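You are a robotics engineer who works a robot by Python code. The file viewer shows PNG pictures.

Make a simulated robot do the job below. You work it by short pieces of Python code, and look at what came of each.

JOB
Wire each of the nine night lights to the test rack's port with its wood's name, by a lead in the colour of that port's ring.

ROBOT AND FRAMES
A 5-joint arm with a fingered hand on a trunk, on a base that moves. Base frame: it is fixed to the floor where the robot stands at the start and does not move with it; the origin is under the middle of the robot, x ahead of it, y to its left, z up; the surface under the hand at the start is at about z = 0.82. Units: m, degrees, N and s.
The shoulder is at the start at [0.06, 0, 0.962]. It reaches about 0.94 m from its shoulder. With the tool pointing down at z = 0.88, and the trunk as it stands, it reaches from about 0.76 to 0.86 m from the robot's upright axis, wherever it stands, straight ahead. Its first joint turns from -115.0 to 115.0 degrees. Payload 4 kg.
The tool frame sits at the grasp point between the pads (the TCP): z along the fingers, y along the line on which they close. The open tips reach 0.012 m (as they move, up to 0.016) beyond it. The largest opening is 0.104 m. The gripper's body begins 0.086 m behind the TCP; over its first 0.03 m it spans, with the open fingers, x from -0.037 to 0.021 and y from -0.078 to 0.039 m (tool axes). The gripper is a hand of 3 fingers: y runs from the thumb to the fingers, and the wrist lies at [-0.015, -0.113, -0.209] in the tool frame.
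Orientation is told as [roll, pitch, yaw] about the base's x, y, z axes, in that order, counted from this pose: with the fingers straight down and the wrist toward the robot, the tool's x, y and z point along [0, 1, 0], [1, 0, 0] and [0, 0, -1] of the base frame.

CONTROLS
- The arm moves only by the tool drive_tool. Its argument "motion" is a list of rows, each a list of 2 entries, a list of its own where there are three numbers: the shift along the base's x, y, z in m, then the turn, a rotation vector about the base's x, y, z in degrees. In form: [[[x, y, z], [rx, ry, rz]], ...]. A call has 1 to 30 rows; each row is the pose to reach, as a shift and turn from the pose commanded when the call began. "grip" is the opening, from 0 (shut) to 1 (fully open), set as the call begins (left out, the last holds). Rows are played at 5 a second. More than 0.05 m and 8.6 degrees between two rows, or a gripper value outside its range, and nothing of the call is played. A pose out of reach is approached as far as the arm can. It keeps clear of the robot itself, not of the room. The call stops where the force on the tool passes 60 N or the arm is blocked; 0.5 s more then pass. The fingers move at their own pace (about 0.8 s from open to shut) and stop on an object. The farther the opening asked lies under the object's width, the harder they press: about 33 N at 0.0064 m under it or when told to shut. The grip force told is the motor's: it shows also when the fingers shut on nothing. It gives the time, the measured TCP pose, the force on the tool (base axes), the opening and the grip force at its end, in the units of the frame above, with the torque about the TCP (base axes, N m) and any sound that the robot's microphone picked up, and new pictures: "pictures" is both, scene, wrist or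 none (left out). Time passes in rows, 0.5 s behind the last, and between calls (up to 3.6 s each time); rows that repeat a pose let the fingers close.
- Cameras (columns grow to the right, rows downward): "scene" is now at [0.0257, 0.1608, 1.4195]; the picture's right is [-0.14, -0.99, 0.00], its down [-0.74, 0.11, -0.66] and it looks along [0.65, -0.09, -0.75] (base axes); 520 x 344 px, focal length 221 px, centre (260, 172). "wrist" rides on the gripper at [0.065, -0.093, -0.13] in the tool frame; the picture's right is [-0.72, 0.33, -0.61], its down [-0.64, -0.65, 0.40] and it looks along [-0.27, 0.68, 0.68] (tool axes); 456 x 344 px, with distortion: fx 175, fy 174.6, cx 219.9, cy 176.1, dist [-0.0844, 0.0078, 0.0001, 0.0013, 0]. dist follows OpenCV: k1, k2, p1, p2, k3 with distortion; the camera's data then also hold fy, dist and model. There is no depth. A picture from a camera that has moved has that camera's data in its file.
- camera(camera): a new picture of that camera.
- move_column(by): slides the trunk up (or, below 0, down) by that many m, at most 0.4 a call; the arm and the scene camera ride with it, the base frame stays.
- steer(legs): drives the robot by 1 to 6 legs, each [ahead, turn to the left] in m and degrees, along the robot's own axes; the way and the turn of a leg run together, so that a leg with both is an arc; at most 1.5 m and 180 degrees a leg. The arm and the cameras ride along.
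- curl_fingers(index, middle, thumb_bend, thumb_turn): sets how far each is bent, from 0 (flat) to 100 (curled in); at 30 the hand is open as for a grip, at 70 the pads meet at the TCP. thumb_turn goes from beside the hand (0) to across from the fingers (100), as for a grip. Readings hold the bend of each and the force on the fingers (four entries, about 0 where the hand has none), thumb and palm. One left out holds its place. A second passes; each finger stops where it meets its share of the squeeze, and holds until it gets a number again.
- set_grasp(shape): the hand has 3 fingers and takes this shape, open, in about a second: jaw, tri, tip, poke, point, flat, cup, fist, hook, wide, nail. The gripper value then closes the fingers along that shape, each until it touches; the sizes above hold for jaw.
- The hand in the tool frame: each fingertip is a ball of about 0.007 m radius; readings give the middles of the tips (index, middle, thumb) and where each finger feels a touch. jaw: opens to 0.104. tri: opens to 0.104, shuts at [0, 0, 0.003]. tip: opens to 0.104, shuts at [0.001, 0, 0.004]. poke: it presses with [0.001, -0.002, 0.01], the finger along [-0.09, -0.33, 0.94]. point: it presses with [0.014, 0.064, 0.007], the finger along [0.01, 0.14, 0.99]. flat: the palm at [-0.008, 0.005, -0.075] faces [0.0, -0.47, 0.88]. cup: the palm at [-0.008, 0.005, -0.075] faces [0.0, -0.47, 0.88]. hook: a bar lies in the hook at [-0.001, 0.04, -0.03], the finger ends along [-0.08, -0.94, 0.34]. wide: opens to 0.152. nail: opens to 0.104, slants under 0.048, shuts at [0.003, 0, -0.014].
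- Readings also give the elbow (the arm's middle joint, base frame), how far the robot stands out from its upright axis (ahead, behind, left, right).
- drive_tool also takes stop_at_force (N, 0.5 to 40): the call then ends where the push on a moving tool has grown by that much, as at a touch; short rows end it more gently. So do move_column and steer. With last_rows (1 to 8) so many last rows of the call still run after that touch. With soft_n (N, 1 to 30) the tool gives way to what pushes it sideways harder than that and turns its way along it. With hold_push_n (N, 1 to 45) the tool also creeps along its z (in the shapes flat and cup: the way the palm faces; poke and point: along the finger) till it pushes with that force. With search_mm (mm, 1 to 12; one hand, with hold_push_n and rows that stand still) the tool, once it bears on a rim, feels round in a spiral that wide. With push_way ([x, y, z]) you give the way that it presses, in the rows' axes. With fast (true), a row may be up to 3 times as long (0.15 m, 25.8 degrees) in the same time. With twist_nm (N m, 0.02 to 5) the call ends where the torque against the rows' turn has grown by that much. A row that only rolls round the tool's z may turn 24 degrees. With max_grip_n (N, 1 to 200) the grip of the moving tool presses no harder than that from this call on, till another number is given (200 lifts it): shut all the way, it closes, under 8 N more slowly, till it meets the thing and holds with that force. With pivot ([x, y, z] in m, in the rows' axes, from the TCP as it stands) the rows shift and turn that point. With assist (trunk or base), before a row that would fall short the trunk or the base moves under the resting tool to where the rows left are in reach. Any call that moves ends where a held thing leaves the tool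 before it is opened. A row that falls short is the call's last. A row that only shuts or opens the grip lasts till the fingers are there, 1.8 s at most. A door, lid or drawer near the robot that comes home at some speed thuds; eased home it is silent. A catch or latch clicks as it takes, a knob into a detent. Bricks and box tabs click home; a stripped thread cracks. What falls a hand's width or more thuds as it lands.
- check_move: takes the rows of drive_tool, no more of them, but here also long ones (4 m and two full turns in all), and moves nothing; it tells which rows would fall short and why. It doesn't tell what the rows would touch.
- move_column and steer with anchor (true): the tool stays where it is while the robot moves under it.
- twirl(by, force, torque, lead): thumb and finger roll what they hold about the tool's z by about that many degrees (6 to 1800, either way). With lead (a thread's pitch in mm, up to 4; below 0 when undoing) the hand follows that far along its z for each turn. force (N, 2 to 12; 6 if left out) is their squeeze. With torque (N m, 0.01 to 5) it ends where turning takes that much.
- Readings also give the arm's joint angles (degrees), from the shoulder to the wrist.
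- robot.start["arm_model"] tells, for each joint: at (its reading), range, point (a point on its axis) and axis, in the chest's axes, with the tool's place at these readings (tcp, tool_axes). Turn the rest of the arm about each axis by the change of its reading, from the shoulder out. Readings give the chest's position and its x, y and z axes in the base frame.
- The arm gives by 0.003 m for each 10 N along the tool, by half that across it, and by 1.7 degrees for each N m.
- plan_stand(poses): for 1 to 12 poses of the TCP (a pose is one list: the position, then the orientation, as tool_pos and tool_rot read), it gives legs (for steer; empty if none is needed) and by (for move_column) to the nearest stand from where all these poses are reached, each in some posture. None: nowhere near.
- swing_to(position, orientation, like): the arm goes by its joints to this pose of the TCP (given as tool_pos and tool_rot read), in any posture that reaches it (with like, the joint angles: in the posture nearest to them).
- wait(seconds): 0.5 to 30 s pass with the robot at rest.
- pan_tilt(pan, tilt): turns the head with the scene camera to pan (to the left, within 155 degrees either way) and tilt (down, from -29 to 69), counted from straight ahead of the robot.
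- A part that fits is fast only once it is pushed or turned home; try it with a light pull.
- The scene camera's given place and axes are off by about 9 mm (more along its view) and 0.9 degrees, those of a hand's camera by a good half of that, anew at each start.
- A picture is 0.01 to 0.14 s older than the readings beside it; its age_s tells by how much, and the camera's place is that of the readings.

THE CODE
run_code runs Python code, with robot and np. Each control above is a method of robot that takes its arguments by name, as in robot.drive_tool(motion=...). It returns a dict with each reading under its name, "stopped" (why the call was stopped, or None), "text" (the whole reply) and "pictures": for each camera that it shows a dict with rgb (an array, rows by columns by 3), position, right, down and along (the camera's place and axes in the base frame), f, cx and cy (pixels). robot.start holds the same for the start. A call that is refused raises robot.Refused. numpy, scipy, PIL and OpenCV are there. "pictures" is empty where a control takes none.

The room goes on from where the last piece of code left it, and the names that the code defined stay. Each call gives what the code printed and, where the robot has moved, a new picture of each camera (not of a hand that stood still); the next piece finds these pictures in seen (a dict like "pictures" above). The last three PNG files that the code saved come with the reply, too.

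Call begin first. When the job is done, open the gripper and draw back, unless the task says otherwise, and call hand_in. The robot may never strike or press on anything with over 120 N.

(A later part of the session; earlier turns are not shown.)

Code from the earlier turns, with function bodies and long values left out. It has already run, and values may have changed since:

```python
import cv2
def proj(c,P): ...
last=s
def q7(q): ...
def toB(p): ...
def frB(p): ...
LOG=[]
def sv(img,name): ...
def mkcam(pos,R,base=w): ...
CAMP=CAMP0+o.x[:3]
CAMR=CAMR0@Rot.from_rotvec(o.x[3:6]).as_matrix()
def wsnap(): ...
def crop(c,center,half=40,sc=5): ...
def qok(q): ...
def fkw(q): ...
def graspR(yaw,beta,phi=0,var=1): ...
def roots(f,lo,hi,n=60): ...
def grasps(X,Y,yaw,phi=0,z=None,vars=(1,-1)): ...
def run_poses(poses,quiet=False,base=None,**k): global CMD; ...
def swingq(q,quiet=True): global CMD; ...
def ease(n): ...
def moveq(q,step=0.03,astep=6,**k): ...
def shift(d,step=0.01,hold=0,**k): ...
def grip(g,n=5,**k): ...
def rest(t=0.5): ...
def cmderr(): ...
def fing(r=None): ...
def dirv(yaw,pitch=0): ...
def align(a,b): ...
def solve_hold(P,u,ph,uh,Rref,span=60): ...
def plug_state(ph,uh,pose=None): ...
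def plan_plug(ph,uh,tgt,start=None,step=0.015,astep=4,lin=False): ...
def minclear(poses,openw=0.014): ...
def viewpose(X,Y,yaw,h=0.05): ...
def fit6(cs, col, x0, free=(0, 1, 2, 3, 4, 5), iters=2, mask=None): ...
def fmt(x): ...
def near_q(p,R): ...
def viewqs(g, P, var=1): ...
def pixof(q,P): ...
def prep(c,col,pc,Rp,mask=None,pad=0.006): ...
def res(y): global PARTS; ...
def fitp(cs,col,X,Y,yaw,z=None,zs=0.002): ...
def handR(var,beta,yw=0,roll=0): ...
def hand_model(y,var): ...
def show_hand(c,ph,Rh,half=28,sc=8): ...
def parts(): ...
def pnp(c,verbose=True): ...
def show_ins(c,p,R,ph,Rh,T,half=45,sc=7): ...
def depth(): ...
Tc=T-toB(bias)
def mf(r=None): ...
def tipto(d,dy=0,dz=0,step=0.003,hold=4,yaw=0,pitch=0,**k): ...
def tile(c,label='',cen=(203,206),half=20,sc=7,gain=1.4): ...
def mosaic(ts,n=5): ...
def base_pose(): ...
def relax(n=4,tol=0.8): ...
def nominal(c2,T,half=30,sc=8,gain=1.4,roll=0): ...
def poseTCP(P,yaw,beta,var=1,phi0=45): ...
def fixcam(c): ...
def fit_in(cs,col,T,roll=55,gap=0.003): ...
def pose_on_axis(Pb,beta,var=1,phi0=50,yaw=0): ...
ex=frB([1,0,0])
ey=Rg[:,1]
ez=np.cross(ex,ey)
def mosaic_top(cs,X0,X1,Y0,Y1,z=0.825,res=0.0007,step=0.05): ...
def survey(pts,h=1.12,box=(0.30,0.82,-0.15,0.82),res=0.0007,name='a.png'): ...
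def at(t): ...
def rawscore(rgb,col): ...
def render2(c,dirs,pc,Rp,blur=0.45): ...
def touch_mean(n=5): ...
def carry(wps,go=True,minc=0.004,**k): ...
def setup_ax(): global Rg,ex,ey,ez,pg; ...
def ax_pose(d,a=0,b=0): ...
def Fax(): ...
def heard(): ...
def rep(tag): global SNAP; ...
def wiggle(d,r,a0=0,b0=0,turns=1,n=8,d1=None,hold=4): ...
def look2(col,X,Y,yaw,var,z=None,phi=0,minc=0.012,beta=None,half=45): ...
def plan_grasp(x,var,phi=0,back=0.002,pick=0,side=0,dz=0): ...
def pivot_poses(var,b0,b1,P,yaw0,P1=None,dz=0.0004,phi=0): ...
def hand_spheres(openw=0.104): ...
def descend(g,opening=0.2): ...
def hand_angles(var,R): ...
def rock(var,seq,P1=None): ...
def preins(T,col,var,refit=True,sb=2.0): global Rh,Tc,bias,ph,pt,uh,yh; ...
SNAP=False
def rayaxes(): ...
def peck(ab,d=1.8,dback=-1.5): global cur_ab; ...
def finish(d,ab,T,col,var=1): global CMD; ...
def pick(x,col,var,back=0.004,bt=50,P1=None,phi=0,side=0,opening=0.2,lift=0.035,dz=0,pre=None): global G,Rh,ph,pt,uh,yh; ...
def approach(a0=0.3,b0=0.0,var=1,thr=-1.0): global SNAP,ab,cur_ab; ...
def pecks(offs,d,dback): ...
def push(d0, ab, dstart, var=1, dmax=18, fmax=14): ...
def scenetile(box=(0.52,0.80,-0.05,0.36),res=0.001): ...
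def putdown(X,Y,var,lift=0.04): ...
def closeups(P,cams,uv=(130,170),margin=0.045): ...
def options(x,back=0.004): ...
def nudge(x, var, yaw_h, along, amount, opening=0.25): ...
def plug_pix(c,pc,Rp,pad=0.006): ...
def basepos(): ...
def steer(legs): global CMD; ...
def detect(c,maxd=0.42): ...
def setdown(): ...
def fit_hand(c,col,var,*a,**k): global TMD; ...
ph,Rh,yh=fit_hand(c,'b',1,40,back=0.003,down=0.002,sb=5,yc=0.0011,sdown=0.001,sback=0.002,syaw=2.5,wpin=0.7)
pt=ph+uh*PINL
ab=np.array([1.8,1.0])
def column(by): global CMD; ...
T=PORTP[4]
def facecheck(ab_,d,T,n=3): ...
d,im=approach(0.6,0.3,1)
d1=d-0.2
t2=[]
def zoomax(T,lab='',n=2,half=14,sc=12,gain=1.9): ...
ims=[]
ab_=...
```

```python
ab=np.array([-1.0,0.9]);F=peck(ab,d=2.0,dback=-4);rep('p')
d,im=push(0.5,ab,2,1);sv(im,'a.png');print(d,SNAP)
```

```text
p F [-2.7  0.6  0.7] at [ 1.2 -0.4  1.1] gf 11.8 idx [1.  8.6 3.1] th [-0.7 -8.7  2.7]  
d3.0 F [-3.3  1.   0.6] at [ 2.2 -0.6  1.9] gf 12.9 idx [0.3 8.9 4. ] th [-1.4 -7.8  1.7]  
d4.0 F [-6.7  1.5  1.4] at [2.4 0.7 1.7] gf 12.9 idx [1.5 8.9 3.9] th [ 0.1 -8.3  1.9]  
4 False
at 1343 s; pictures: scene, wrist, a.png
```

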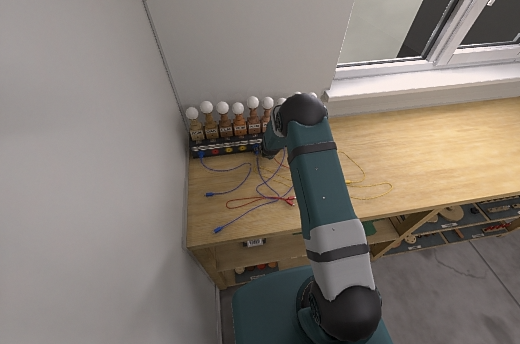

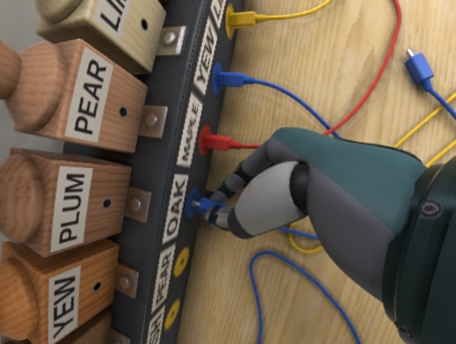

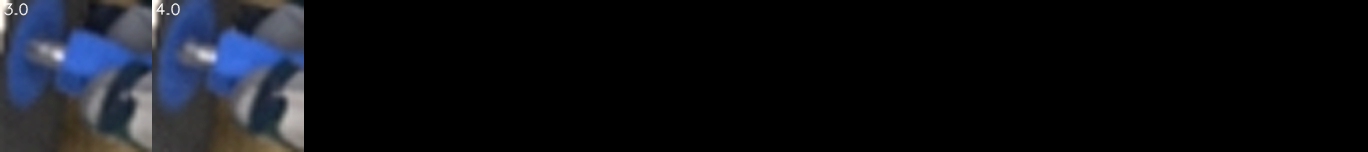

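```python
run_poses([ax_pose(d,*ab) for d in (2,0,-3,-7,-12,-12,-12)],quiet=True,max_grip_n=12);cur_ab=ab.copy();wsnap();fing()
rows=[]
for i,c in enumerate(LOG):
    s=c.get('state')
    if c['rgb'].shape[1]!=456 or not s or 'tool_pos' not in s: continue
    P=toB(np.array(s['tool_pos']))
    if P[0]>0.68 and s.get('grip_force',0)>8:
        F=toB(np.array(s.get('mean force',s['ft_force'])));t=np.array(s['fingertips'])*1000
        rows.append((i,s['t'],P,F,s['width'],t))
print(len(rows))
for i,t_,P,F,w,t in rows: print(i,round(t_),(P*1000).round(1),F.round(1),w,t[0].round(1),t[2].round(1))
```

```text
40 [721.2 361.  856.8] [-6.1 -0.  -0.6] 0.0046 [1.3 8.3 3.9] [  0.8 -10.5   2.7]
156 544 [724.3 361.5 857.8] [-5.9  0.6 -0.4] 0.0046 [1.3 8.3 3.9] [  2.  -10.    2.7]
157 549 [724.2 363.2 857. ] [-6.5  0.2 -0.8] 0.0046 [1.3 8.3 3.9] [  0.6 -10.1   3.4]
158 553 [723.9 360.4 856.5] [-6.2 -0.2 -0. ] 0.0046 [1.3 8.3 3.9] [  0.6 -10.1   3.4]
179 628 [752.1 297.8 927. ] [-2.4  0.1 -0.1] 0.0057 [1.  8.9 4.2] [ 1.2 -9.   1.8]
180 632 [753.6 297.7 926.8] [-1.8  0.8 -1. ] 0.0056 [0.7 7.7 2.6] [ 2.4 -9.8  2.6]
181 635 [753.5 298.7 927.5] [-3.5 -0.3 -0.3] 0.0059 [0.7 7.7 2.6] [ 0.8 -7.6  2.2]
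182 640 [753.9 298.8 927.4] [-3.8 -0.  -0.3] 0.0042 [0.9 6.6 2.5] [ 0.8 -7.6  2.2]
183 645 [755.  299.2 928.6] [-4.1  0.6  0. ] 0.0041 [0.9 6.6 2.5] [ 0.8 -7.6  2.2]
184 650 [756.9 298.6 928.3] [-6.4 -0.5 -0.3] 0.004 [0.9 6.6 2.5] [ 0.4 -6.6  1.9]
185 654 [756.8 297.4 928.3] [-6.2 -0.6 -0.3] 0.004 [0.9 6.6 2.5] [ 0.4 -6.6  1.9]
186 659 [757.7 297.9 927.5] [-5.9 -0.5 -0. ] 0.0038 [0.9 6.6 2.5] [ 0.4 -6.6  1.9]
187 663 [759.1 298.8 929. ] [-6.1 -0.6 -0.5] 0.0038 [0.9 6.6 2.5] [ 0.4 -6.6  1.9]
198 712 [717.9  51.3 830.6] [0.4 0.3 0.3] 0.0049 [0.8 8.3 3.9] [ -0.1 -12.1   3.1]
199 715 [718.1  52.  850.7] [-0.1 -0.1 -0.1] 0.0052 [1.1 8.4 4. ] [ -0.1 -12.1   3.1]
227 836 [719.8 425.7 857.3] [-2.4  0.   0.7] 0.0059 [ 2.3 11.4  4.5] [  0.6 -10.2   3.4]
228 840 [721.3 425.3 858.6] [-1.8 -0.1 -0.2] 0.0075 [0.6 9.7 4.2] [ 0.2 -9.7  2.8]
229 843 [721.7 423.9 856.6] [-2.7 -1.2  0.9] 0.0061 [ 1.2 10.6  4.3] [-0.4 -8.6  2.8]
230 848 [723.  424.  858.7] [-3.   0.3 -0.5] 0.0061 [ 1.2 10.6  4.3] [ 1.8 -9.3  2.9]
231 852 [723.4 425.3 857.4] [-4.1  0.3 -1. ] 0.0074 [ 1.2 10.6  4.3] [ 0.4 -8.4  1.9]
232 857 [724.1 424.7 856.9] [-7.1 -0.4 -0.2] 0.0066 [ 1.2 10.6  4.3] [ 0.4 -8.4  1.9]
233 862 [724.6 424.7 857. ] [-6.8  0.1 -0.4] 0.0066 [ 1.2 10.6  4.3] [ 0.4 -8.4  1.9]
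234 866 [724.8 423.7 857.2] [-7.2 -0.6 -1. ] 0.0066 [ 1.2 10.6  4.3] [ 0.4 -8.4  1.9]
235 871 [726.1 424.3 859. ] [-7.  -0.5 -0.9] 0.0066 [ 1.2 10.6  4.3] [ 0.4 -8.4  1.9]
236 876 [728.2 424.4 857.6] [-6.9 -0.6  0.6] 0.0066 [ 1.2 10.6  4.3] [ 0.4 -8.4  1.9]
255 938 [750.1 235.3 927.4] [-1.8  0.2  0.2] 0.007 [ 1.1 10.7  5.1] [  0.8 -12.2   3.2]
257 958 [752.9 234.5 928.1] [-2.7  0.3  0.1] 0.0068 [1.2 9.8 4.3] [  1.  -11.4   2.6]
258 962 [752.8 234.8 927.9] [-3.8 -0.1  0. ] 0.0066 [1.2 9.8 4.3] [  0.5 -10.7   2.9]
259 965 [754.5 234.2 928.3] [-4.9  0.5 -0.1] 0.0066 [1.2 9.8 4.3] [  0.5 -10.7   2.9]
260 970 [754.8 234.3 929.5] [-5.7  0.1 -0.1] 0.0055 [1.2 9.8 4.3] [ -0.6 -10.3   2.1]
261 974 [756.2 234.7 928.9] [-6.   0.3 -0.5] 0.0056 [1.2 9.8 4.3] [ 1.6 -9.6  1.8]
262 979 [756.6 235.1 928.2] [-5.8 -0.  -0.3] 0.0048 [1.2 9.8 4.3] [ 1.6 -9.6  1.8]
263 984 [757.2 234.7 928. ] [-5.8 -0.5  0.3] 0.0048 [1.2 9.8 4.3] [ -0.3 -10.8   1.8]
264 988 [758.3 233.5 928.8] [-6.  -0.4  0.3] 0.0048 [1.2 9.8 4.3] [ -0.3 -10.8   1.8]
265 993 [759.4 233.6 928.3] [-5.8  0.6  0.3] 0.0048 [1.4 9.1 3.6] [  1.4 -10.3   2.4]
290 1116 [717.9 738.7 854.3] [-1.6 -0.1  0.1] 0.0069 [1.3 9.5 4.1] [  1.  -10.3   3.4]
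291 1119 [718.4 739.4 853.5] [-3.  -0.7 -0.5] 0.007 [2.  9.5 4.1] [ 0.9 -8.4  3.1]
292 1124 [719.9 739.9 852.8] [-3.8 -0.6  0.5] 0.0059 [0.6 8.7 2.5] [ 0.9 -8.4  3.1]
293 1129 [720.9 739.  854.2] [-5.  -0.6  0.3] 0.0059 [0.6 8.7 2.5] [ 0.9 -8.4  3.1]
294 1134 [721.4 738.9 853.9] [-5.4 -0.7  0.3] 0.0051 [0.6 8.7 2.5] [-0.4 -9.5  2.7]
295 1138 [721.7 739.5 854.5] [-5.7 -0.4  0.3] 0.0051 [0.6 8.7 2.5] [ 1.4 -8.9  2.2]
296 1143 [721.7 739.  854.5] [-5.8 -0.1  0.8] 0.0051 [0.6 8.7 2.5] [ 1.4 -8.9  2.2]
297 1148 [724.5 738.5 854.8] [-6.1 -1.1 -0.1] 0.0051 [0.6 8.7 2.5] [ 1.4 -8.9  2.2]
298 1152 [725.1 739.5 854. ] [-6.2 -0.7  0.4] 0.005 [0.6 8.7 2.5] [ 1.4 -8.9  2.2]
312 1216 [691.3 483.5 855.4] [-0.5  0.3 -0.1] 0.0073 [0.5 8.2 2.8] [-0.2 -9.2  2. ]
313 1219 [713.1 482.5 854.1] [-0.2  0.1  0. ] 0.0065 [0.5 8.2 2.8] [-0.2 -9.2  2. ]
314 1220 [714.2 484.3 855.1] [-0.3 -0.2  0.2] 0.0065 [0.5 8.2 2.8] [-0.2 -9.2  2. ]
315 1221 [714.5 482.8 854.5] [-0.3  0.1  0.3] 0.0065 [0.5 8.2 2.8] [-0.2 -9.2  2. ]
316 1222 [716.4 484.4 856.2] [-0.7 -0.1  0. ] 0.0066 [0.5 8.2 2.8] [-0.2 -9.2  2. ]
317 1223 [716.6 484.5 856.1] [-2.6  0.6 -0.4] 0.0068 [0.5 8.2 2.8] [-0.2 -9.2  2. ]
318 1235 [712.8 484.6 853.8] [ 0.2 -0.4 -0.3] 0.0065 [0.6 8.8 2.8] [ 0.8 -7.8  1.7]
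319 1239 [686.1 484.1 855.1] [0.1 0.4 0.1] 0.0068 [0.6 8.8 2.8] [ 0.  -8.2  1.9]
320 1242 [710.6 486.  854. ] [-0.3  0.2 -0.3] 0.0072 [0.6 8.8 2.8] [ 1.2 -8.7  1.8]
321 1244 [712.  483.2 854.2] [ 0.3 -0.   0. ] 0.0072 [0.6 8.8 2.8] [ 1.2 -8.7  1.8]
322 1245 [714.4 485.2 854.7] [-0.2  0.2  0. ] 0.0072 [0.6 8.8 2.8] [ 1.2 -8.7  1.8]
323 1246 [716.1 484.  854.2] [ 0.1 -0.1 -0.1] 0.0072 [0.6 8.8 2.8] [ 1.2 -8.7  1.8]
324 1247 [716.9 484.  853.8] [-0.4 -0.1 -0.2] 0.0072 [0.6 8.8 2.8] [ 1.2 -8.7  1.8]
325 1248 [716.5 485.8 855.7] [-2.4 -0.2 -0.4] 0.0073 [0.6 8.8 2.8] [-0.4 -7.6  2.1]
326 1261 [716.4 483.5 855.7] [-0.9 -0.  -0.3] 0.006 [0.3 8.6 3.2] [-0.6 -8.7  1.8]
327 1261 [716.4 483.5 855.7] [-0.9 -0.  -0.3] 0.006 [0.3 8.6 3.2] [-0.6 -8.7  1.8]
328 1261 [716.4 483.5 855.7] [-0.9 -0.  -0.3] 0.006 [0.3 8.6 3.2] [-0.6 -8.7  1.8]
329 1277 [716.1 483.9 855.1] [-4.1 -0.  -0.8] 0.0058 [1.5 8.3 2.5] [ 2.2 -8.6  3. ]
330 1277 [716.1 483.9 855.1] [-4.1 -0.  -0.8] 0.0058 [1.5 8.3 2.5] [ 2.2 -8.6  3. ]
331 1277 [716.1 483.9 855.1] [-4.1 -0.  -0.8] 0.0058 [1.5 8.3 2.5] [ 2.2 -8.6  3. ]
332 1278 [715.  484.5 855.3] [ 0.1 -0.  -0.2] 0.0058 [1.5 8.3 2.5] [ 2.2 -8.6  3. ]
333 1279 [710.  485.1 853.4] [-0.5  0.5  0. ] 0.0058 [1.5 8.3 2.5] [-0.9 -8.8  2.4]
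334 1280 [702.7 483.3 854.6] [-0.3  0.  -0. ] 0.0063 [1.5 8.3 2.5] [ 0.  -8.9  2.2]
335 1281 [689.7 483.1 853.9] [-0.5  0.4  0.1] 0.0064 [1.5 8.3 2.5] [ 0.  -8.9  2.2]
336 1283 [689.8 483.2 853.8] [ 0.2 -0.3  0. ] 0.0064 [1.5 8.3 2.5] [ 0.  -8.9  2.2]
337 1286 [712.3 482.9 853.2] [ 0.1  0.  -0.2] 0.0063 [1.5 8.3 2.5] [ 0.  -8.9  2.2]
338 1288 [713.1 484.2 854.2] [-0.   0.2 -0.2] 0.0053 [1.5 8.3 2.5] [ 1.2 -8.8  2.5]
339 1289 [715.3 482.7 853.6] [-0.3 -0.1 -0.2] 0.0053 [1.5 8.3 2.5] [ 1.2 -8.8  2.5]
340 1290 [715.  482.8 853.8] [-0.9 -0.  -0.2] 0.0058 [1.5 8.3 2.5] [ 1.2 -8.8  2.5]
341 1291 [716.4 483.8 854.5] [-2.3 -0.3 -0.7] 0.0058 [1.5 8.3 2.5] [-0.3 -9.3  2.5]
342 1295 [716.6 484.1 854.3] [-1.6  0.1 -0.3] 0.0063 [1.5 8.3 2.5] [-0.3 -9.3  2.5]
343 1299 [716.4 483.6 854.8] [-3.6  0.5 -0.9] 0.0053 [1.5 8.3 2.5] [ 0.  -9.1  2.7]
344 1304 [716.8 483.  854.6] [-3.  -0.  -0.9] 0.0054 [1.4 9.2 2.8] [-0.2 -9.4  1.6]
345 1308 [716.8 483.5 855. ] [-1.7  0.1 -0.3] 0.0055 [1.4 9.2 2.8] [-0.2 -9.4  1.6]
346 1312 [714.1 483.8 854.8] [ 0.1 -0.3 -0.2] 0.0055 [1.4 9.2 2.8] [ 1.3 -9.   3.2]
347 1312 [714.1 483.8 854.8] [ 0.1 -0.3 -0.2] 0.0055 [1.4 9.2 2.8] [ 1.3 -9.   3.2]
348 1314 [714.3 485.2 855.5] [-0.6  0.2  0. ] 0.006 [1.4 9.2 2.8] [ 0.1 -8.8  1.8]
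349 1314 [714.3 485.2 855.5] [-0.6  0.2  0. ] 0.006 [1.4 9.2 2.8] [ 0.1 -8.8  1.8]
350 1315 [713.5 485.7 856.8] [ 0.2 -0.3  0.2] 0.006 [1.4 9.2 2.8] [ 0.1 -8.8  1.8]
351 1315 [713.5 485.7 856.8] [ 0.2 -0.3  0.2] 0.006 [1.4 9.2 2.8] [ 0.1 -8.8  1.8]
352 1317 [713.4 484.5 852. ] [-0.5  0.1  0.1] 0.006 [1.4 9.2 2.8] [ 0.1 -8.8  1.8]
353 1317 [713.4 484.5 852. ] [-0.5  0.1  0.1] 0.006 [1.4 9.2 2.8] [ 0.1 -8.8  1.8]
354 1320 [716.9 485.4 855.9] [-1.8 -0.3 -0.4] 0.006 [1.4 9.2 2.8] [ 0.1 -8.8  1.8]
355 1322 [716.2 485.8 856.6] [-2.5  0.4 -0.6] 0.0054 [1.4 9.2 2.8] [-0.3 -8.8  2.8]
356 1325 [716.5 485.5 852.8] [-2.5  0.4 -0.3] 0.0054 [1.  8.6 3.1] [-0.5 -8.7  3.2]
357 1328 [716.2 486.3 856.9] [-2.7  0.2 -0.6] 0.0054 [1.  8.6 3.1] [ 0.9 -8.4  2.1]
358 1331 [717.3 484.7 852. ] [-1.8 -0.  -0.4] 0.0054 [1.  8.6 3.1] [-0.7 -8.7  2.7]
359 1333 [716.1 485.8 859. ] [-2.1  0.1 -0.5] 0.0054 [1.  8.6 3.1] [-0.7 -8.7  2.7]
360 1340 [717.2 486.4 854.7] [-3.3 -0.2 -1.2] 0.0053 [0.3 8.9 4. ] [-1.4 -7.8  1.7]
361 1342 [717.8 485.2 853.8] [-6.7 -0.  -2.1] 0.0053 [1.5 8.9 3.9] [ 0.1 -8.3  1.9]
362 1344 [702.7 485.2 855.3] [-0.   0.1 -0. ] 0.0072 [-0.1  8.9  3. ] [ 4.1 -7.6  1.8]
at 1344 s; pictures: scene, wrist
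```

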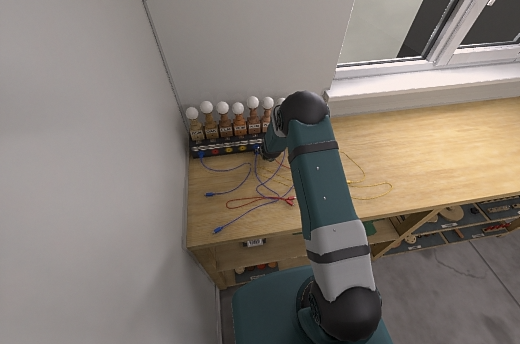

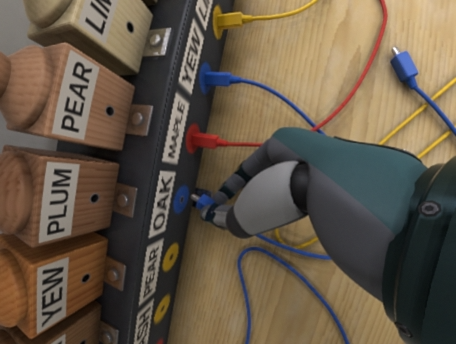

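```python
run_poses([ax_pose(d,*ab) for d in (-18,-26,-32,-32,-32)],quiet=True);c=wsnap();fing()
ims=[tile(c,'now',cen=(207,207),half=22,sc=7,gain=1.6)]
for i in (336,312,199,227,255): ims.append(tile(LOG[i],str(i),cen=(207,207),half=22,sc=7,gain=1.6))
sv(mosaic(ims,3),'a.png')
```

```text
w 0.0064 gf 12.2 ff [9.1, 0.0, 0.0, 0.0, 9.1, 0.0] tips [-0.0001, 0.0089, 0.003] [0.0022, -0.0091, 0.0033] touch [[0.0008, 0.0059, 0.0028], None, [0.0024, -0.006, 0.0029]] F [0.5 0.5 0.8]
at 1345 s; pictures: scene, wrist, a.png
```

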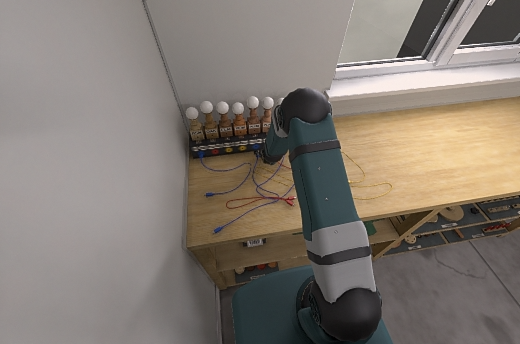

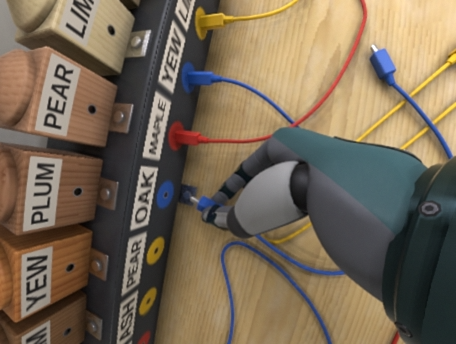

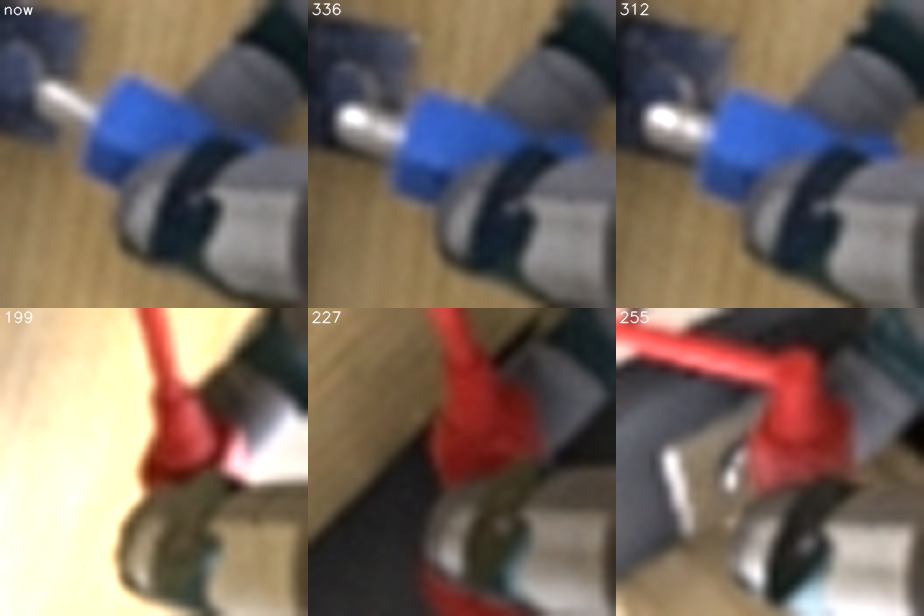

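```python
run_poses([ax_pose(-45,*ab)]*3,quiet=True,stop_at_force=3);rest()
yh=yh.copy();yh[3]=32
im=preins(T,'b',1,sb=15);fing()
sv(np.hstack([tile(LOG[-1],cen=(200,205),half=34,sc=8,gain=1.6),im]),'a.png')
```

```text
touch mm [[1.1, 5.9, 3.2], [-0.0, -6.2, 2.1]]
pnp [2, 11, 3, 12, 4, 13, 14, 15] shift mm [-0.6464  0.2582  0.6348] deg [-0.0733  0.0387  0.0348] res px 0.27
in hand: back 2.1 y -0.1 down 1.6 beta 38.5 yaw -1.8 roll 0.5 rms 0.075 pin tip [19.6  0.7 20.2]
tip-target mm [-44.1  -1.3   1. ] axis [ 0.997 -0.069  0.043]
  w 0.0065 gf 12.0 ff [10.0, 0.0, 0.0, 0.1, 9.8, 0.0] tips [-0.0001, 0.0089, 0.003] [-0.0001, -0.0083, 0.0015] touch [[0.001, 0.0059, 0.0031], None, [-0.0007, -0.0067, 0.0019]] F [-0.   0.7  0.1]
at 1349 s; pictures: scene, wrist, a.png
```

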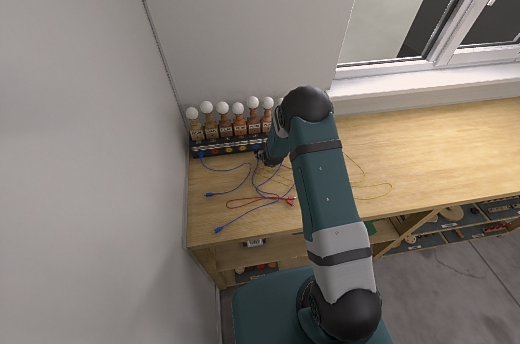

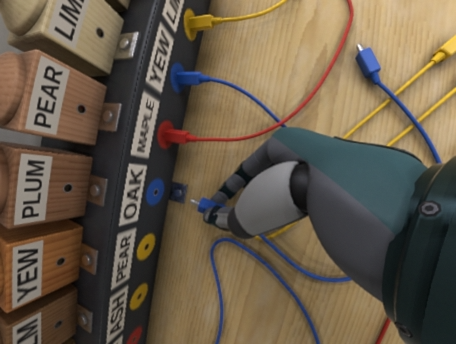

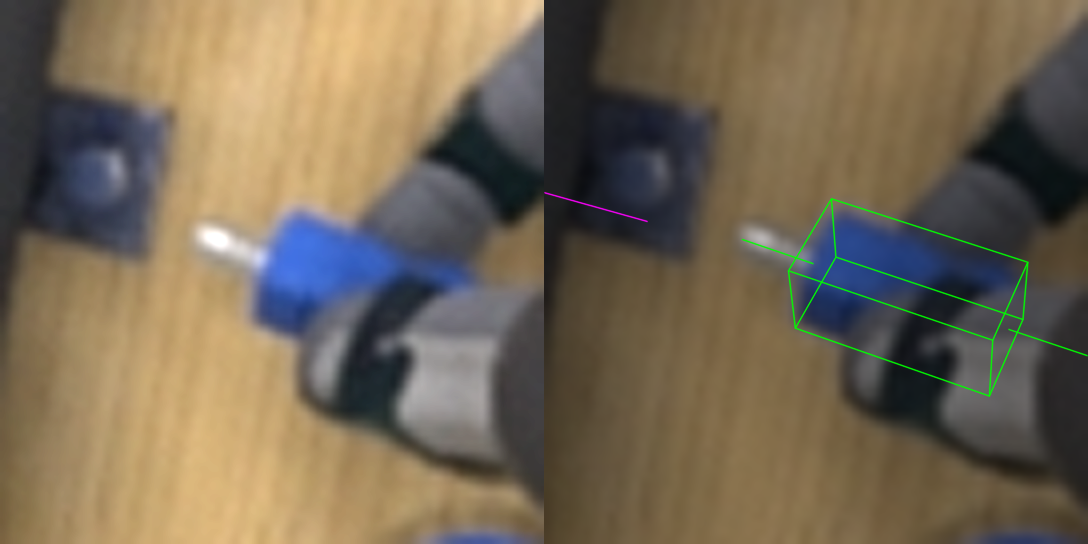

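```python
pl=carry([[Tc[0]-0.025,Tc[1],Tc[2],0,0]],quiet=True,minc=0.002);setup_ax()
ims=[]
for d in (-12,-6,-3,-1):
    run_poses([ax_pose(d-2,0,0),ax_pose(d,0,0)]+[ax_pose(d,0,0)]*3,quiet=True);ims.append(zoomax(T,str(d),half=16,sc=11));fing()
cur_ab=ab=np.zeros(2)
sv(np.hstack(ims),'a.png')
```

```text
2 rows; end q [ -1.   53.1  97.7  -1.9 116.3] {'table': 0.013, 'left': 0.286, 'back': 0.211, 'rack': 0.044, 'lamps': 0.084, 'sill': 0.367}
-12 model tip d,a,b [-12.    0.    0.3] F [0.1 0.5 0. ]
  w 0.0065 gf 12.1 ff [9.8, 0.1, 0.1, 0.0, 9.8, 0.0] tips [-0.0001, 0.0089, 0.003] [-0.0001, -0.0083, 0.0015] touch [[0.0012, 0.0067, 0.0037], None, [0.0002, -0.006, 0.0013]] F [-0.6  0.1 -0.1] 
-6 model tip d,a,b [-5.9 -0.6  0.2] F [ 0.1 -0.   0.2]
  w 0.0065 gf 11.7 ff [9.9, 0.0, 0.0, 0.0, 9.7, 0.0] tips [-0.0001, 0.0089, 0.003] [-0.0001, -0.0083, 0.0015] touch [[0.0015, 0.0055, 0.0037], None, [-0.0004, -0.0059, 0.0027]] F [0.  0.2 0.2] 
-3 model tip d,a,b [-3.2 -0.2  0.2] F [0.2 0.  0.3]
  w 0.0068 gf 12.0 ff [10.0, 0.1, 0.0, 0.0, 10.0, 0.0] tips [-0.0001, 0.0089, 0.003] [-0.0001, -0.0083, 0.0015] touch [[0.0014, 0.0064, 0.0023], None, [0.0004, -0.006, 0.0016]] F [-0.2  0.1 -1. ] 
-1 model tip d,a,b [-1.1  0.1  0.1] F [ 0.5 -0.2  0.4]
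  w 0.0068 gf 12.0 ff [10.0, 0.0, 0.0, 0.0, 10.0, 0.1] tips [-0.0001, 0.0089, 0.003] [-0.0001, -0.0083, 0.0015] touch [[0.0009, 0.0067, 0.0033], None, [0.0002, -0.0069, 0.0023]] F [-0.3  0.1  0.4]
at 1354 s; pictures: scene, wrist, a.png
```

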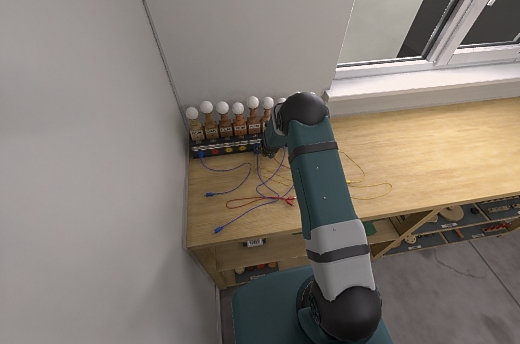

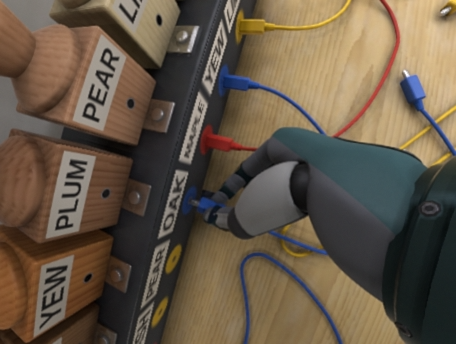

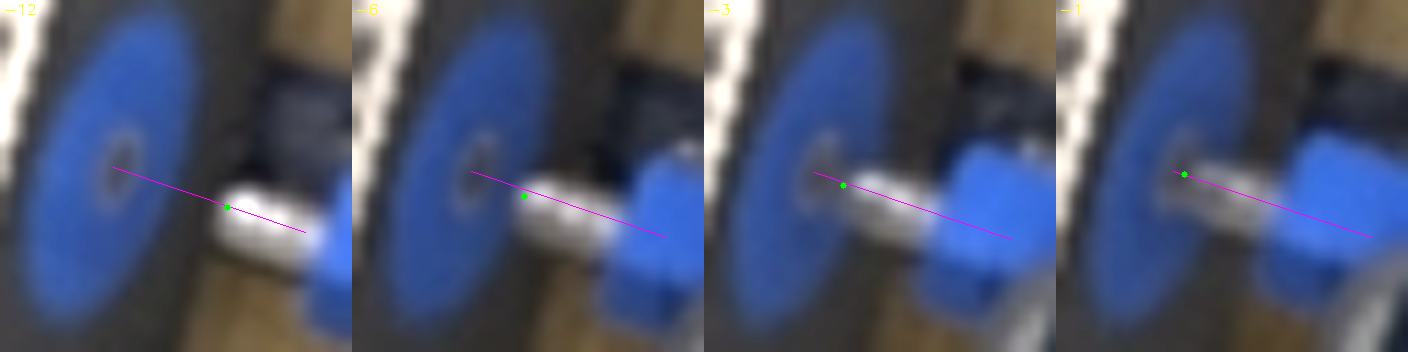

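```python
ims=[];ab=cur_ab=np.array([0.5,0.0])
for d in (0,1,2,3,4):
    run_poses([ax_pose(d,*ab)]*5,quiet=True);ims.append(zoomax(T,str(d),half=16,sc=9,n=1));t=np.array(last['fingertips'])*1000;print('    ',t[0],t[2])
    if Fax()[0]<-3.6: break
sv(np.hstack(ims),'a.png')
```

```text
0 model tip d,a,b [-0.1  0.2  0.2] F [ 0.  -0.   0.1]
     [-0.1  8.9  3. ] [-0.1 -8.3  1.5]
1 model tip d,a,b [0.9 0.4 0.2] F [-0.4  0.4 -0. ]
     [-0.1  8.9  3. ] [-0.1 -8.3  1.5]
2 model tip d,a,b [2.1 0.5 0.2] F [-1.5  0.1  0.2]
     [-0.1  8.9  3. ] [-0.1 -8.3  1.5]
3 model tip d,a,b [2.4 0.7 0.1] F [-2.1  0.4 -0. ]
     [-0.1  8.9  3. ] [-0.1 -8.3  1.5]
4 model tip d,a,b [2.7 1.  0.2] F [-4.8  0.6  0.5]
     [-0.1  8.9  3. ] [-0.3 -7.6  2.5]
at 1360 s; pictures: scene, wrist, a.png
```

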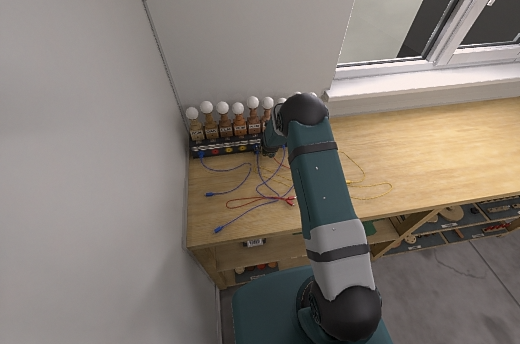

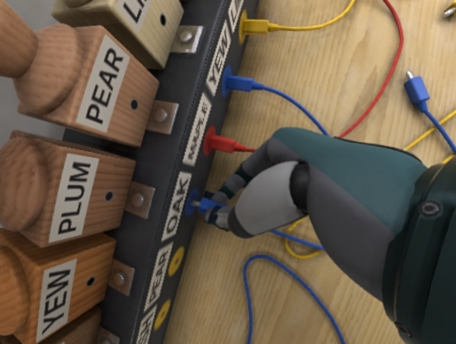

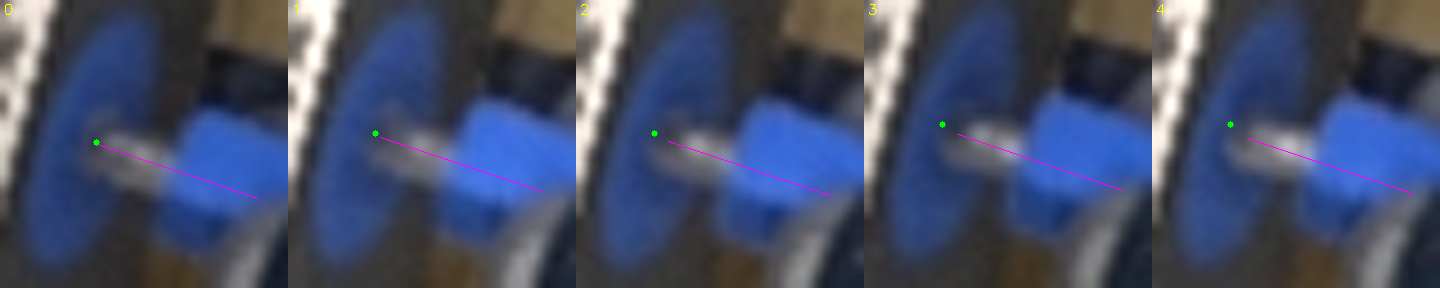

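```python
run_poses([ax_pose(d,*ab) for d in (2,0,-3,-6,-6,-6)],quiet=True)
sel=[r for r in rows if r[0]<160]
for i,t_,P,F,w,t in sel: print(i,round(t_),(P*1000).round(1),F.round(1),w,t[0].round(1),t[2].round(1))
```

```text
33 140 [695.4 290.1 855.6] [ 0.4  0.3 -0.1] 0.0072 [ 1.6 10.7  3.6] [  2.5 -11.7   3.5]
34 145 [717.5 290.2 854.8] [-2.1 -0.1 -0.1] 0.0061 [ 1.6 10.7  3.6] [-0.7 -9.6  2.2]
35 148 [694.3 289.9 854.8] [ 0.   0.  -0.2] 0.007 [ 1.6 10.7  3.6] [  1.6 -10.6   3.1]
36 150 [708.3 289.9 855.6] [ 0.2 -0.4 -0.3] 0.0071 [ 1.6 10.7  3.6] [  1.1 -11.1   3.3]
37 151 [710.8 291.3 855.9] [-0.2 -0.1 -0.2] 0.0081 [ 1.6 10.7  3.6] [ -0.4 -11.1   1.7]
38 152 [712.7 291.  855.9] [-0.  -0.1 -0.2] 0.0069 [ 1.6 10.7  3.6] [  0.7 -11.4   2.6]
39 153 [713.6 290.6 856.2] [-0.1 -0.2  0. ] 0.0069 [ 1.6 10.7  3.6] [  0.7 -11.4   2.6]
40 154 [714.7 290.7 855.9] [ 0.1  0.  -0.1] 0.0069 [ 1.6 10.7  3.6] [  0.7 -11.4   2.6]
41 155 [716.3 290.8 855.1] [ 0.1 -0.1  0.1] 0.0069 [ 1.6 10.7  3.6] [  0.7 -11.4   2.6]
42 156 [715.4 291.2 856. ] [-1.   0.3 -0.2] 0.0069 [ 1.6 10.7  3.6] [  0.7 -11.4   2.6]
43 158 [717.5 290.7 855.4] [-1.7 -0.1 -0.5] 0.0068 [3.  9.9 4. ] [-4.6 -9.6  2.2]
44 160 [717.5 291.2 855.4] [-1.9  0.1 -0.3] 0.0068 [ 1.1 10.6  3.8] [ 3.  -9.7  2. ]
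45 161 [719.7 289.9 855.2] [-2.3 -0.8 -1.3] 0.0068 [ 1.1 10.6  3.8] [  2.7 -10.    2.3]
46 162 [720.2 289.9 855.2] [-4.7 -1.6 -1.1] 0.0066 [ 1.1 10.6  3.8] [  2.7 -10.    2.3]
47 163 [721.3 290.  855.5] [-3.7 -1.3 -1.1] 0.0065 [ 1.1 10.6  3.8] [  1.1 -10.3   1.6]
48 164 [720.6 289.8 855.6] [-5.  -2.2 -2. ] 0.0065 [ 1.1 10.6  3.8] [  0.  -10.1   1.7]
49 166 [722.6 290.5 855.4] [-6.6 -2.7 -1.9] 0.0066 [ 1.1 10.6  3.8] [  0.  -10.1   1.7]
50 167 [723.  290.5 855.7] [-8.1 -2.6 -2.3] 0.0065 [ 1.1 10.6  3.8] [  0.  -10.1   1.7]
51 168 [722.4 289.7 854. ] [-9.1 -2.9 -1.2] 0.0065 [ 1.1 10.6  3.8] [  0.  -10.1   1.7]
52 169 [722.4 289.4 853.9] [-8.7 -1.7 -1. ] 0.0065 [ 1.1 10.6  3.8] [  0.  -10.1   1.7]
53 170 [722.7 289.2 854. ] [-10.9  -1.5  -0.3] 0.0065 [ 1.1 10.6  3.8] [  0.  -10.1   1.7]
54 171 [723.4 289.3 854.2] [-12.1  -0.4  -0.4] 0.0065 [ 1.1 10.6  3.8] [  0.  -10.1   1.7]
55 172 [723.5 289.4 854.1] [-13.6  -0.7  -0.4] 0.0065 [ 1.1 10.6  3.8] [  0.  -10.1   1.7]
56 173 [723.9 289.1 854.1] [-16.2  -0.1   0.4] 0.0065 [ 1.1 10.6  3.8] [  0.  -10.1   1.7]
57 174 [727.2 288.9 855. ] [-18.   -2.6  -0.2] 0.0065 [ 1.1 10.6  3.8] [-4.7 -8.5  0.9]
58 176 [727.6 288.7 855.2] [-17.9  -2.2  -0.3] 0.0065 [ 1.1 10.6  3.8] [-6.1 -9.1  0.4]
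59 177 [731.1 288.2 854.9] [-19.   -1.5   0.2] 0.0065 [ 1.1 10.6  3.8] [-7.3 -9.1  1.4]
60 178 [730.1 287.2 855.7] [-19.6  -0.8   0. ] 0.0065 [ 1.1 10.6  3.8] [-7.3 -9.1  1.4]
61 179 [730.6 287.  855.6] [-19.5  -0.5   1.3] 0.0063 [ 1.1 10.6  3.8] [-8.8 -8.9  1. ]
62 180 [730.5 286.9 855.6] [-16.8   0.2   1.2] 0.0063 [ 1.1 10.6  3.8] [-8.8 -8.9  1. ]
63 181 [730.1 286.8 855.8] [-12.6   0.6  -0.8] 0.0063 [ 1.1 10.6  3.8] [-8.8 -8.9  1. ]
64 182 [729.7 286.9 855.7] [-9.6  0.5 -0. ] 0.0062 [ 1.1 10.6  3.8] [-7.2 -9.7  0.8]
65 183 [729.7 286.9 854.3] [-5.4  0.3 -0.6] 0.0062 [ 1.1 10.6  3.8] [-7.2 -9.7  0.8]
66 185 [728.2 288.2 855.4] [ 6.8  2.9 -0.9] 0.0058 [ 1.1 10.6  3.8] [-5.8 -8.5  2.3]
72 203 [718.5 291.9 852.7] [0.2 0.3 0.4] 0.008 [ 0.9 12.3  3.9] [ 0.  -7.2  1.7]
73 208 [719.  292.2 854.6] [-3.1  1.1  0.8] 0.0079 [ 0.2 13.1  3.7] [ 0.  -7.2  1.7]
74 214 [721.2 291.9 855. ] [-8.4  1.4  0.4] 0.0079 [ 0.2 13.1  3.7] [ 0.  -7.2  1.7]
75 219 [721.4 292.6 854.1] [-8.5  1.   0.4] 0.0081 [ 1.3 12.4  2.5] [ 1.2 -7.9  1.7]
76 224 [723.3 293.1 853.8] [-8.5  1.8  0.8] 0.0089 [ 1.2 10.9  3.3] [ 0.6 -9.   2. ]
84 263 [757.2  84.1 830.9] [ 0.5 -0.1  2.2] 0.0047 [0.8 9.3 3.3] [  1.  -12.    3.2]
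85 265 [757.7  84.5 871.3] [ 0.1  0.2 -0.2] 0.0053 [0.8 9.3 3.3] [  2.1 -11.8   3. ]
86 275 [703.8 232.4 854.6] [ 0.1 -0.1 -0.2] 0.0053 [0.8 9.3 3.3] [  0.  -11.    2.8]
87 280 [713.6 231.5 858. ] [ 0.2 -0.3 -0.4] 0.0053 [ 0.3 11.4  3.5] [  0.8 -11.    2.8]
88 281 [716.7 232.  856.4] [ 0.  -0.3 -0.1] 0.0052 [ 0.3 11.4  3.5] [  0.8 -11.    2.8]
89 282 [717.1 233.2 856.3] [-0.1  0.1  0.2] 0.0052 [ 0.3 11.4  3.5] [  0.8 -11.    2.8]
90 283 [716.7 233.2 857.2] [-0.4  0.2 -0.2] 0.0051 [ 0.3 11.4  3.5] [  0.8 -11.    2.8]
91 284 [717.1 233.  857.7] [-2.2  0.7 -0.3] 0.0034 [ 0.  10.5  4.7] [ 0.5 -9.3  2.4]
92 287 [717.1 231.5 856.5] [-1.2  0.1 -0.2] 0.0027 [2.6 6.3 4.1] [-10.7  -7.7   1.1]
93 289 [719.  232.  857.3] [-0.9 -0.3 -0.2] 0.0029 [  5.7 -17.9  -6.9] [-4.7  9.9 -5.9]
94 291 [719.1 232.4 857.8] [-0.3  0.1 -0.2] 0.0 [ 3.2 -6.5  1.4] [-6.5  2.4  0. ]
95 294 [721.3 233.3 858.8] [ 0.3 -0.  -0.5] 0.0 [ 3.2 -6.5  1.4] [-6.5  2.4  0. ]
122 403 [723.5 226.3 856.4] [-2.2 -0.5  0.4] 0.0082 [0.3 9.4 4.2] [  0.8 -11.6   2.4]
123 406 [723.9 226.  856.2] [-3.1 -0.2  0.1] 0.0073 [1.8 9.2 4.1] [  0.8 -11.6   2.4]
124 410 [722.5 225.4 855.2] [-6.   0.1  0.8] 0.0074 [1.8 9.2 4.1] [  2.5 -11.3   1.5]
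125 413 [723.9 225.9 855.1] [-5.5 -0.   1.8] 0.0066 [0.6 7.4 4. ] [  0.4 -12.3   2. ]
126 417 [724.7 225.8 856.3] [-5.3 -0.9  0.9] 0.0061 [0.6 7.4 4. ] [  0.4 -12.3   2. ]
127 422 [724.4 226.3 854.5] [-7.4 -0.8  1. ] 0.0061 [0.6 7.4 4. ] [  0.2 -12.    2.1]
128 427 [725.6 225.3 855.4] [-8.  -0.7  0.4] 0.0065 [0.6 7.4 4. ] [  0.2 -12.    2.1]
129 431 [727.1 225.2 855.6] [-11.   -0.7   0.6] 0.0066 [0.6 7.4 4. ] [  0.2 -12.    2.1]
130 436 [727.3 224.6 855.8] [-11.6   0.8   0.6] 0.0062 [0.6 7.4 4. ] [  0.2 -12.    2.1]
131 441 [729.2 224.5 854.1] [-11.3  -0.5   0.1] 0.0062 [0.6 7.4 4. ] [  0.2 -12.    2.1]
132 445 [730.  225.9 854.2] [-11.4  -0.4   0. ] 0.0058 [0.6 7.4 4. ] [  0.5 -11.5   1.8]
133 450 [730.8 224.5 855.6] [-10.6  -0.7  -0.1] 0.0058 [0.6 7.4 4. ] [  0.5 -11.5   1.8]
142 491 [693.7 359.8 855. ] [-0.3 -0.1 -0.4] 0.0058 [2.9 8.7 3.7] [  2.3 -11.2   3. ]
143 494 [710.8 360.3 857.5] [0.  0.  0.1] 0.0058 [2.9 8.7 3.7] [  2.3 -11.2   3. ]
144 495 [710.8 360.7 857.4] [ 0.1  0.3 -0.2] 0.0058 [2.9 8.7 3.7] [  2.3 -11.2   3. ]
145 496 [713.9 361.3 856.1] [-0.1  0.6  0.2] 0.0058 [2.9 8.7 3.7] [  2.3 -11.2   3. ]
146 497 [714.5 360.9 857. ] [-0.1  0.2 -0.2] 0.0071 [2.9 8.7 3.7] [  2.3 -11.2   3. ]
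147 498 [715.4 360.9 856.6] [ 0.2  0.1 -0.4] 0.0071 [2.9 8.7 3.7] [  2.3 -11.2   3. ]
148 499 [715.6 360.5 856.2] [-1.6  0.6 -0.2] 0.0071 [2.9 8.7 3.7] [  2.3 -11.2   3. ]
149 516 [717.2 362.1 857.1] [-0.8  0.8 -0.2] 0.0058 [2.9 9.  4.1] [  1.7 -10.6   2.9]
150 519 [717.  362.8 855.2] [-2.2  0.5  0.4] 0.0064 [2.9 9.  4.1] [  1.7 -10.6   2.9]
151 522 [718.5 360.8 856.6] [-3.3 -0.5  0.3] 0.0062 [3.5 8.7 3.9] [ 1.9 -9.8  3.4]
152 525 [720.7 362.  856.8] [-3.   0.6  0.4] 0.0061 [3.5 8.7 3.9] [  2.5 -10.2   1.7]
153 530 [720.7 361.9 857.1] [-6.1  0.3 -0.5] 0.0055 [0.9 9.2 4.1] [  0.4 -10.3   2.5]
154 535 [722.1 361.7 855.9] [-6.5 -0.7  0.1] 0.0055 [1.3 8.3 3.9] [  0.4 -10.3   2.5]
155 540 [721.2 361.  856.8] [-6.1 -0.  -0.6] 0.0046 [1.3 8.3 3.9] [  0.8 -10.5   2.7]
156 544 [724.3 361.5 857.8] [-5.9  0.6 -0.4] 0.0046 [1.3 8.3 3.9] [  2.  -10.    2.7]
157 549 [724.2 363.2 857. ] [-6.5  0.2 -0.8] 0.0046 [1.3 8.3 3.9] [  0.6 -10.1   3.4]
158 553 [723.9 360.4 856.5] [-6.2 -0.2 -0. ] 0.0046 [1.3 8.3 3.9] [  0.6 -10.1   3.4]
at 1361 s; pictures: scene, wrist
```

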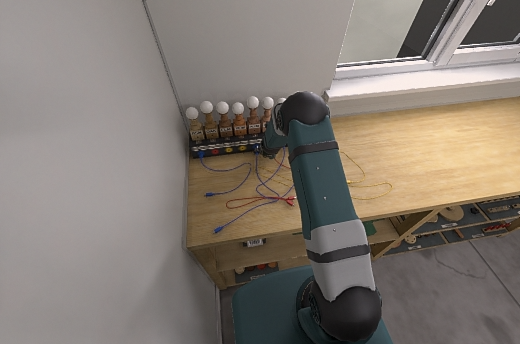

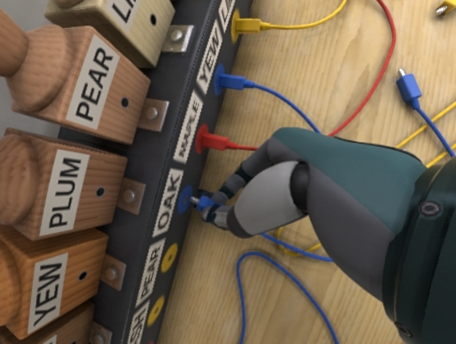

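```python
def zlog(i,T,half=16,sc=8,gain=1.9):
    c=LOG[i];s=c['state']
    im=tile(c,str(i),cen=(199,205),half=half,sc=sc,gain=gain);return im
n=len(LOG)
sv(mosaic([zlog(i,None) for i in (146,147,148,149,150,151)]+[zlog(i,None) for i in (n-7,n-5,n-4,n-3,n-2,n-1)]+[zlog(i,None) for i in (40,41,42,43,44,45)],6),'a.png')
```

```text
at 1361 s; pictures: a.png
```

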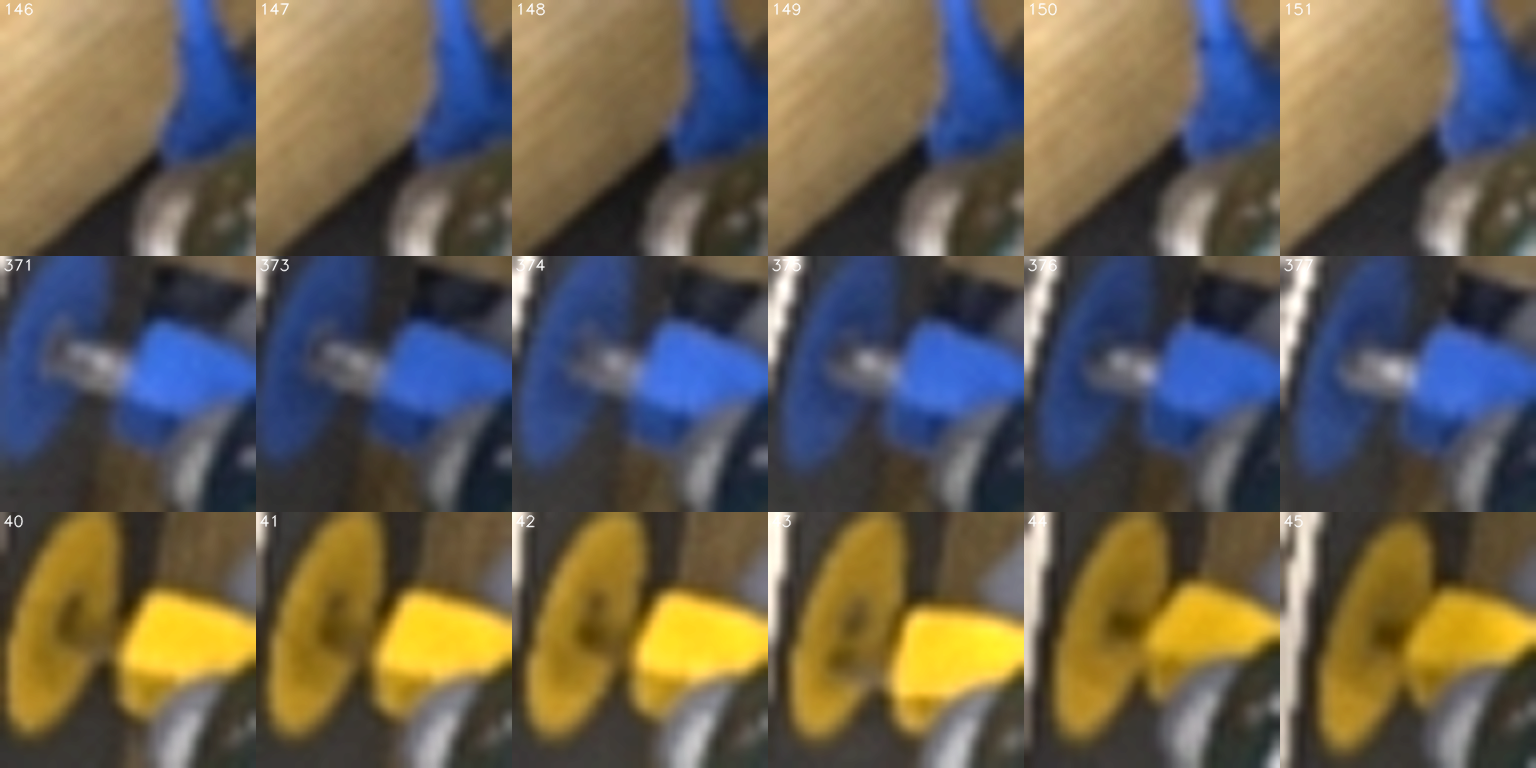

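```python
def tapsearch(c0,d,dback,thr,sv_=2.2,nmax=22,sp=1.05,skip=0):
    v=np.array([ey[2],ez[2]]);v/=np.linalg.norm(v);h=np.array([v[1],-v[0]])
    pts=[]
    for i in range(-6,7):
        for j in range(-4,5):
            k=(i+0.5*(j%2))*sp;l=j*sp*0.87;pts.append((np.hypot(k/sv_,l),k,l))
    pts.sort();out=[]
    for _,k,l in pts[skip:nmax]:
        ab_=np.array(c0)+k*v+l*h;F=peck(ab_,d=d,dback=dback);out.append((ab_,F));print('k %.1f l %.1f'%(k,l),ab_.round(1),F.round(1))
        t=np.array(last['fingertips'])
        if F[0]>thr or last['stopped'] or abs(t[2,0]-t[0,0])>0.005: break
    return out
run_poses([ax_pose(d,*ab) for d in (-10,-16,-16,-10,-6,-4)],quiet=True)
out=tapsearch((0.8,0.0),2.8,-4,-1.1)
sv(zoomax(T,'end',half=16,sc=11),'a.png')
```

```text
k 0.0 l 0.0 [0.8 0. ] [-2.5  0.4  0.3]
k -1.1 l 0.0 [1.5 0.8] [-2.8  0.2  0.4]
k 1.1 l 0.0 [ 0.1 -0.8] [-2.3  0.6  0.5]
k -0.5 l -0.9 [ 1.8 -0.3] [-2.5  0.3  0.3]
k -0.5 l 0.9 [0.5 1. ] [-2.7  0.2  0.4]
k 0.5 l -0.9 [ 1.1 -1. ] [-2.6  0.3  0.3]
k 0.5 l 0.9 [-0.2  0.3] [-3.2  0.2  0.6]
k -2.1 l 0.0 [2.3 1.5] [-2.7  0.4  0.3]
k 2.1 l 0.0 [-0.7 -1.5] [-2.4  0.3  0.3]
k -1.6 l -0.9 [2.6 0.5] [-2.5  0.2  0.2]
k -1.6 l 0.9 [1.2 1.8] [-2.6  0.3  0.3]
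k 1.6 l -0.9 [ 0.4 -1.8] [-2.5  0.5  0.4]
k 1.6 l 0.9 [-1.  -0.5] [-3.   0.4  0.4]
k -3.2 l 0.0 [3.  2.3] [-1.9  0.7  0.6]
k 3.2 l 0.0 [-1.4 -2.3] [-2.1  0.1  0.3]
k -2.6 l -0.9 [3.3 1.2] [-4.3  0.5 -0. ]
k -2.6 l 0.9 [2.  2.5] [-3.1  0.4  0.2]
k 2.6 l -0.9 [-0.4 -2.5] [-2.5  0.1  0. ]
k 2.6 l 0.9 [-1.7 -1.2] [-2.7  0.4  0.3]
k 0.0 l -1.8 [ 2.1 -1.3] [-2.3  0.3  0.4]
k 0.0 l 1.8 [-0.5  1.3] [-2.3  0.2  0.5]
k -1.1 l -1.8 [ 2.8 -0.5] [-3.   0.9  0.5]
end model tip d,a,b [ 2.   3.  -0.2] F [-3.   0.9  0.5]
at 1421 s; pictures: scene, wrist, a.png
```

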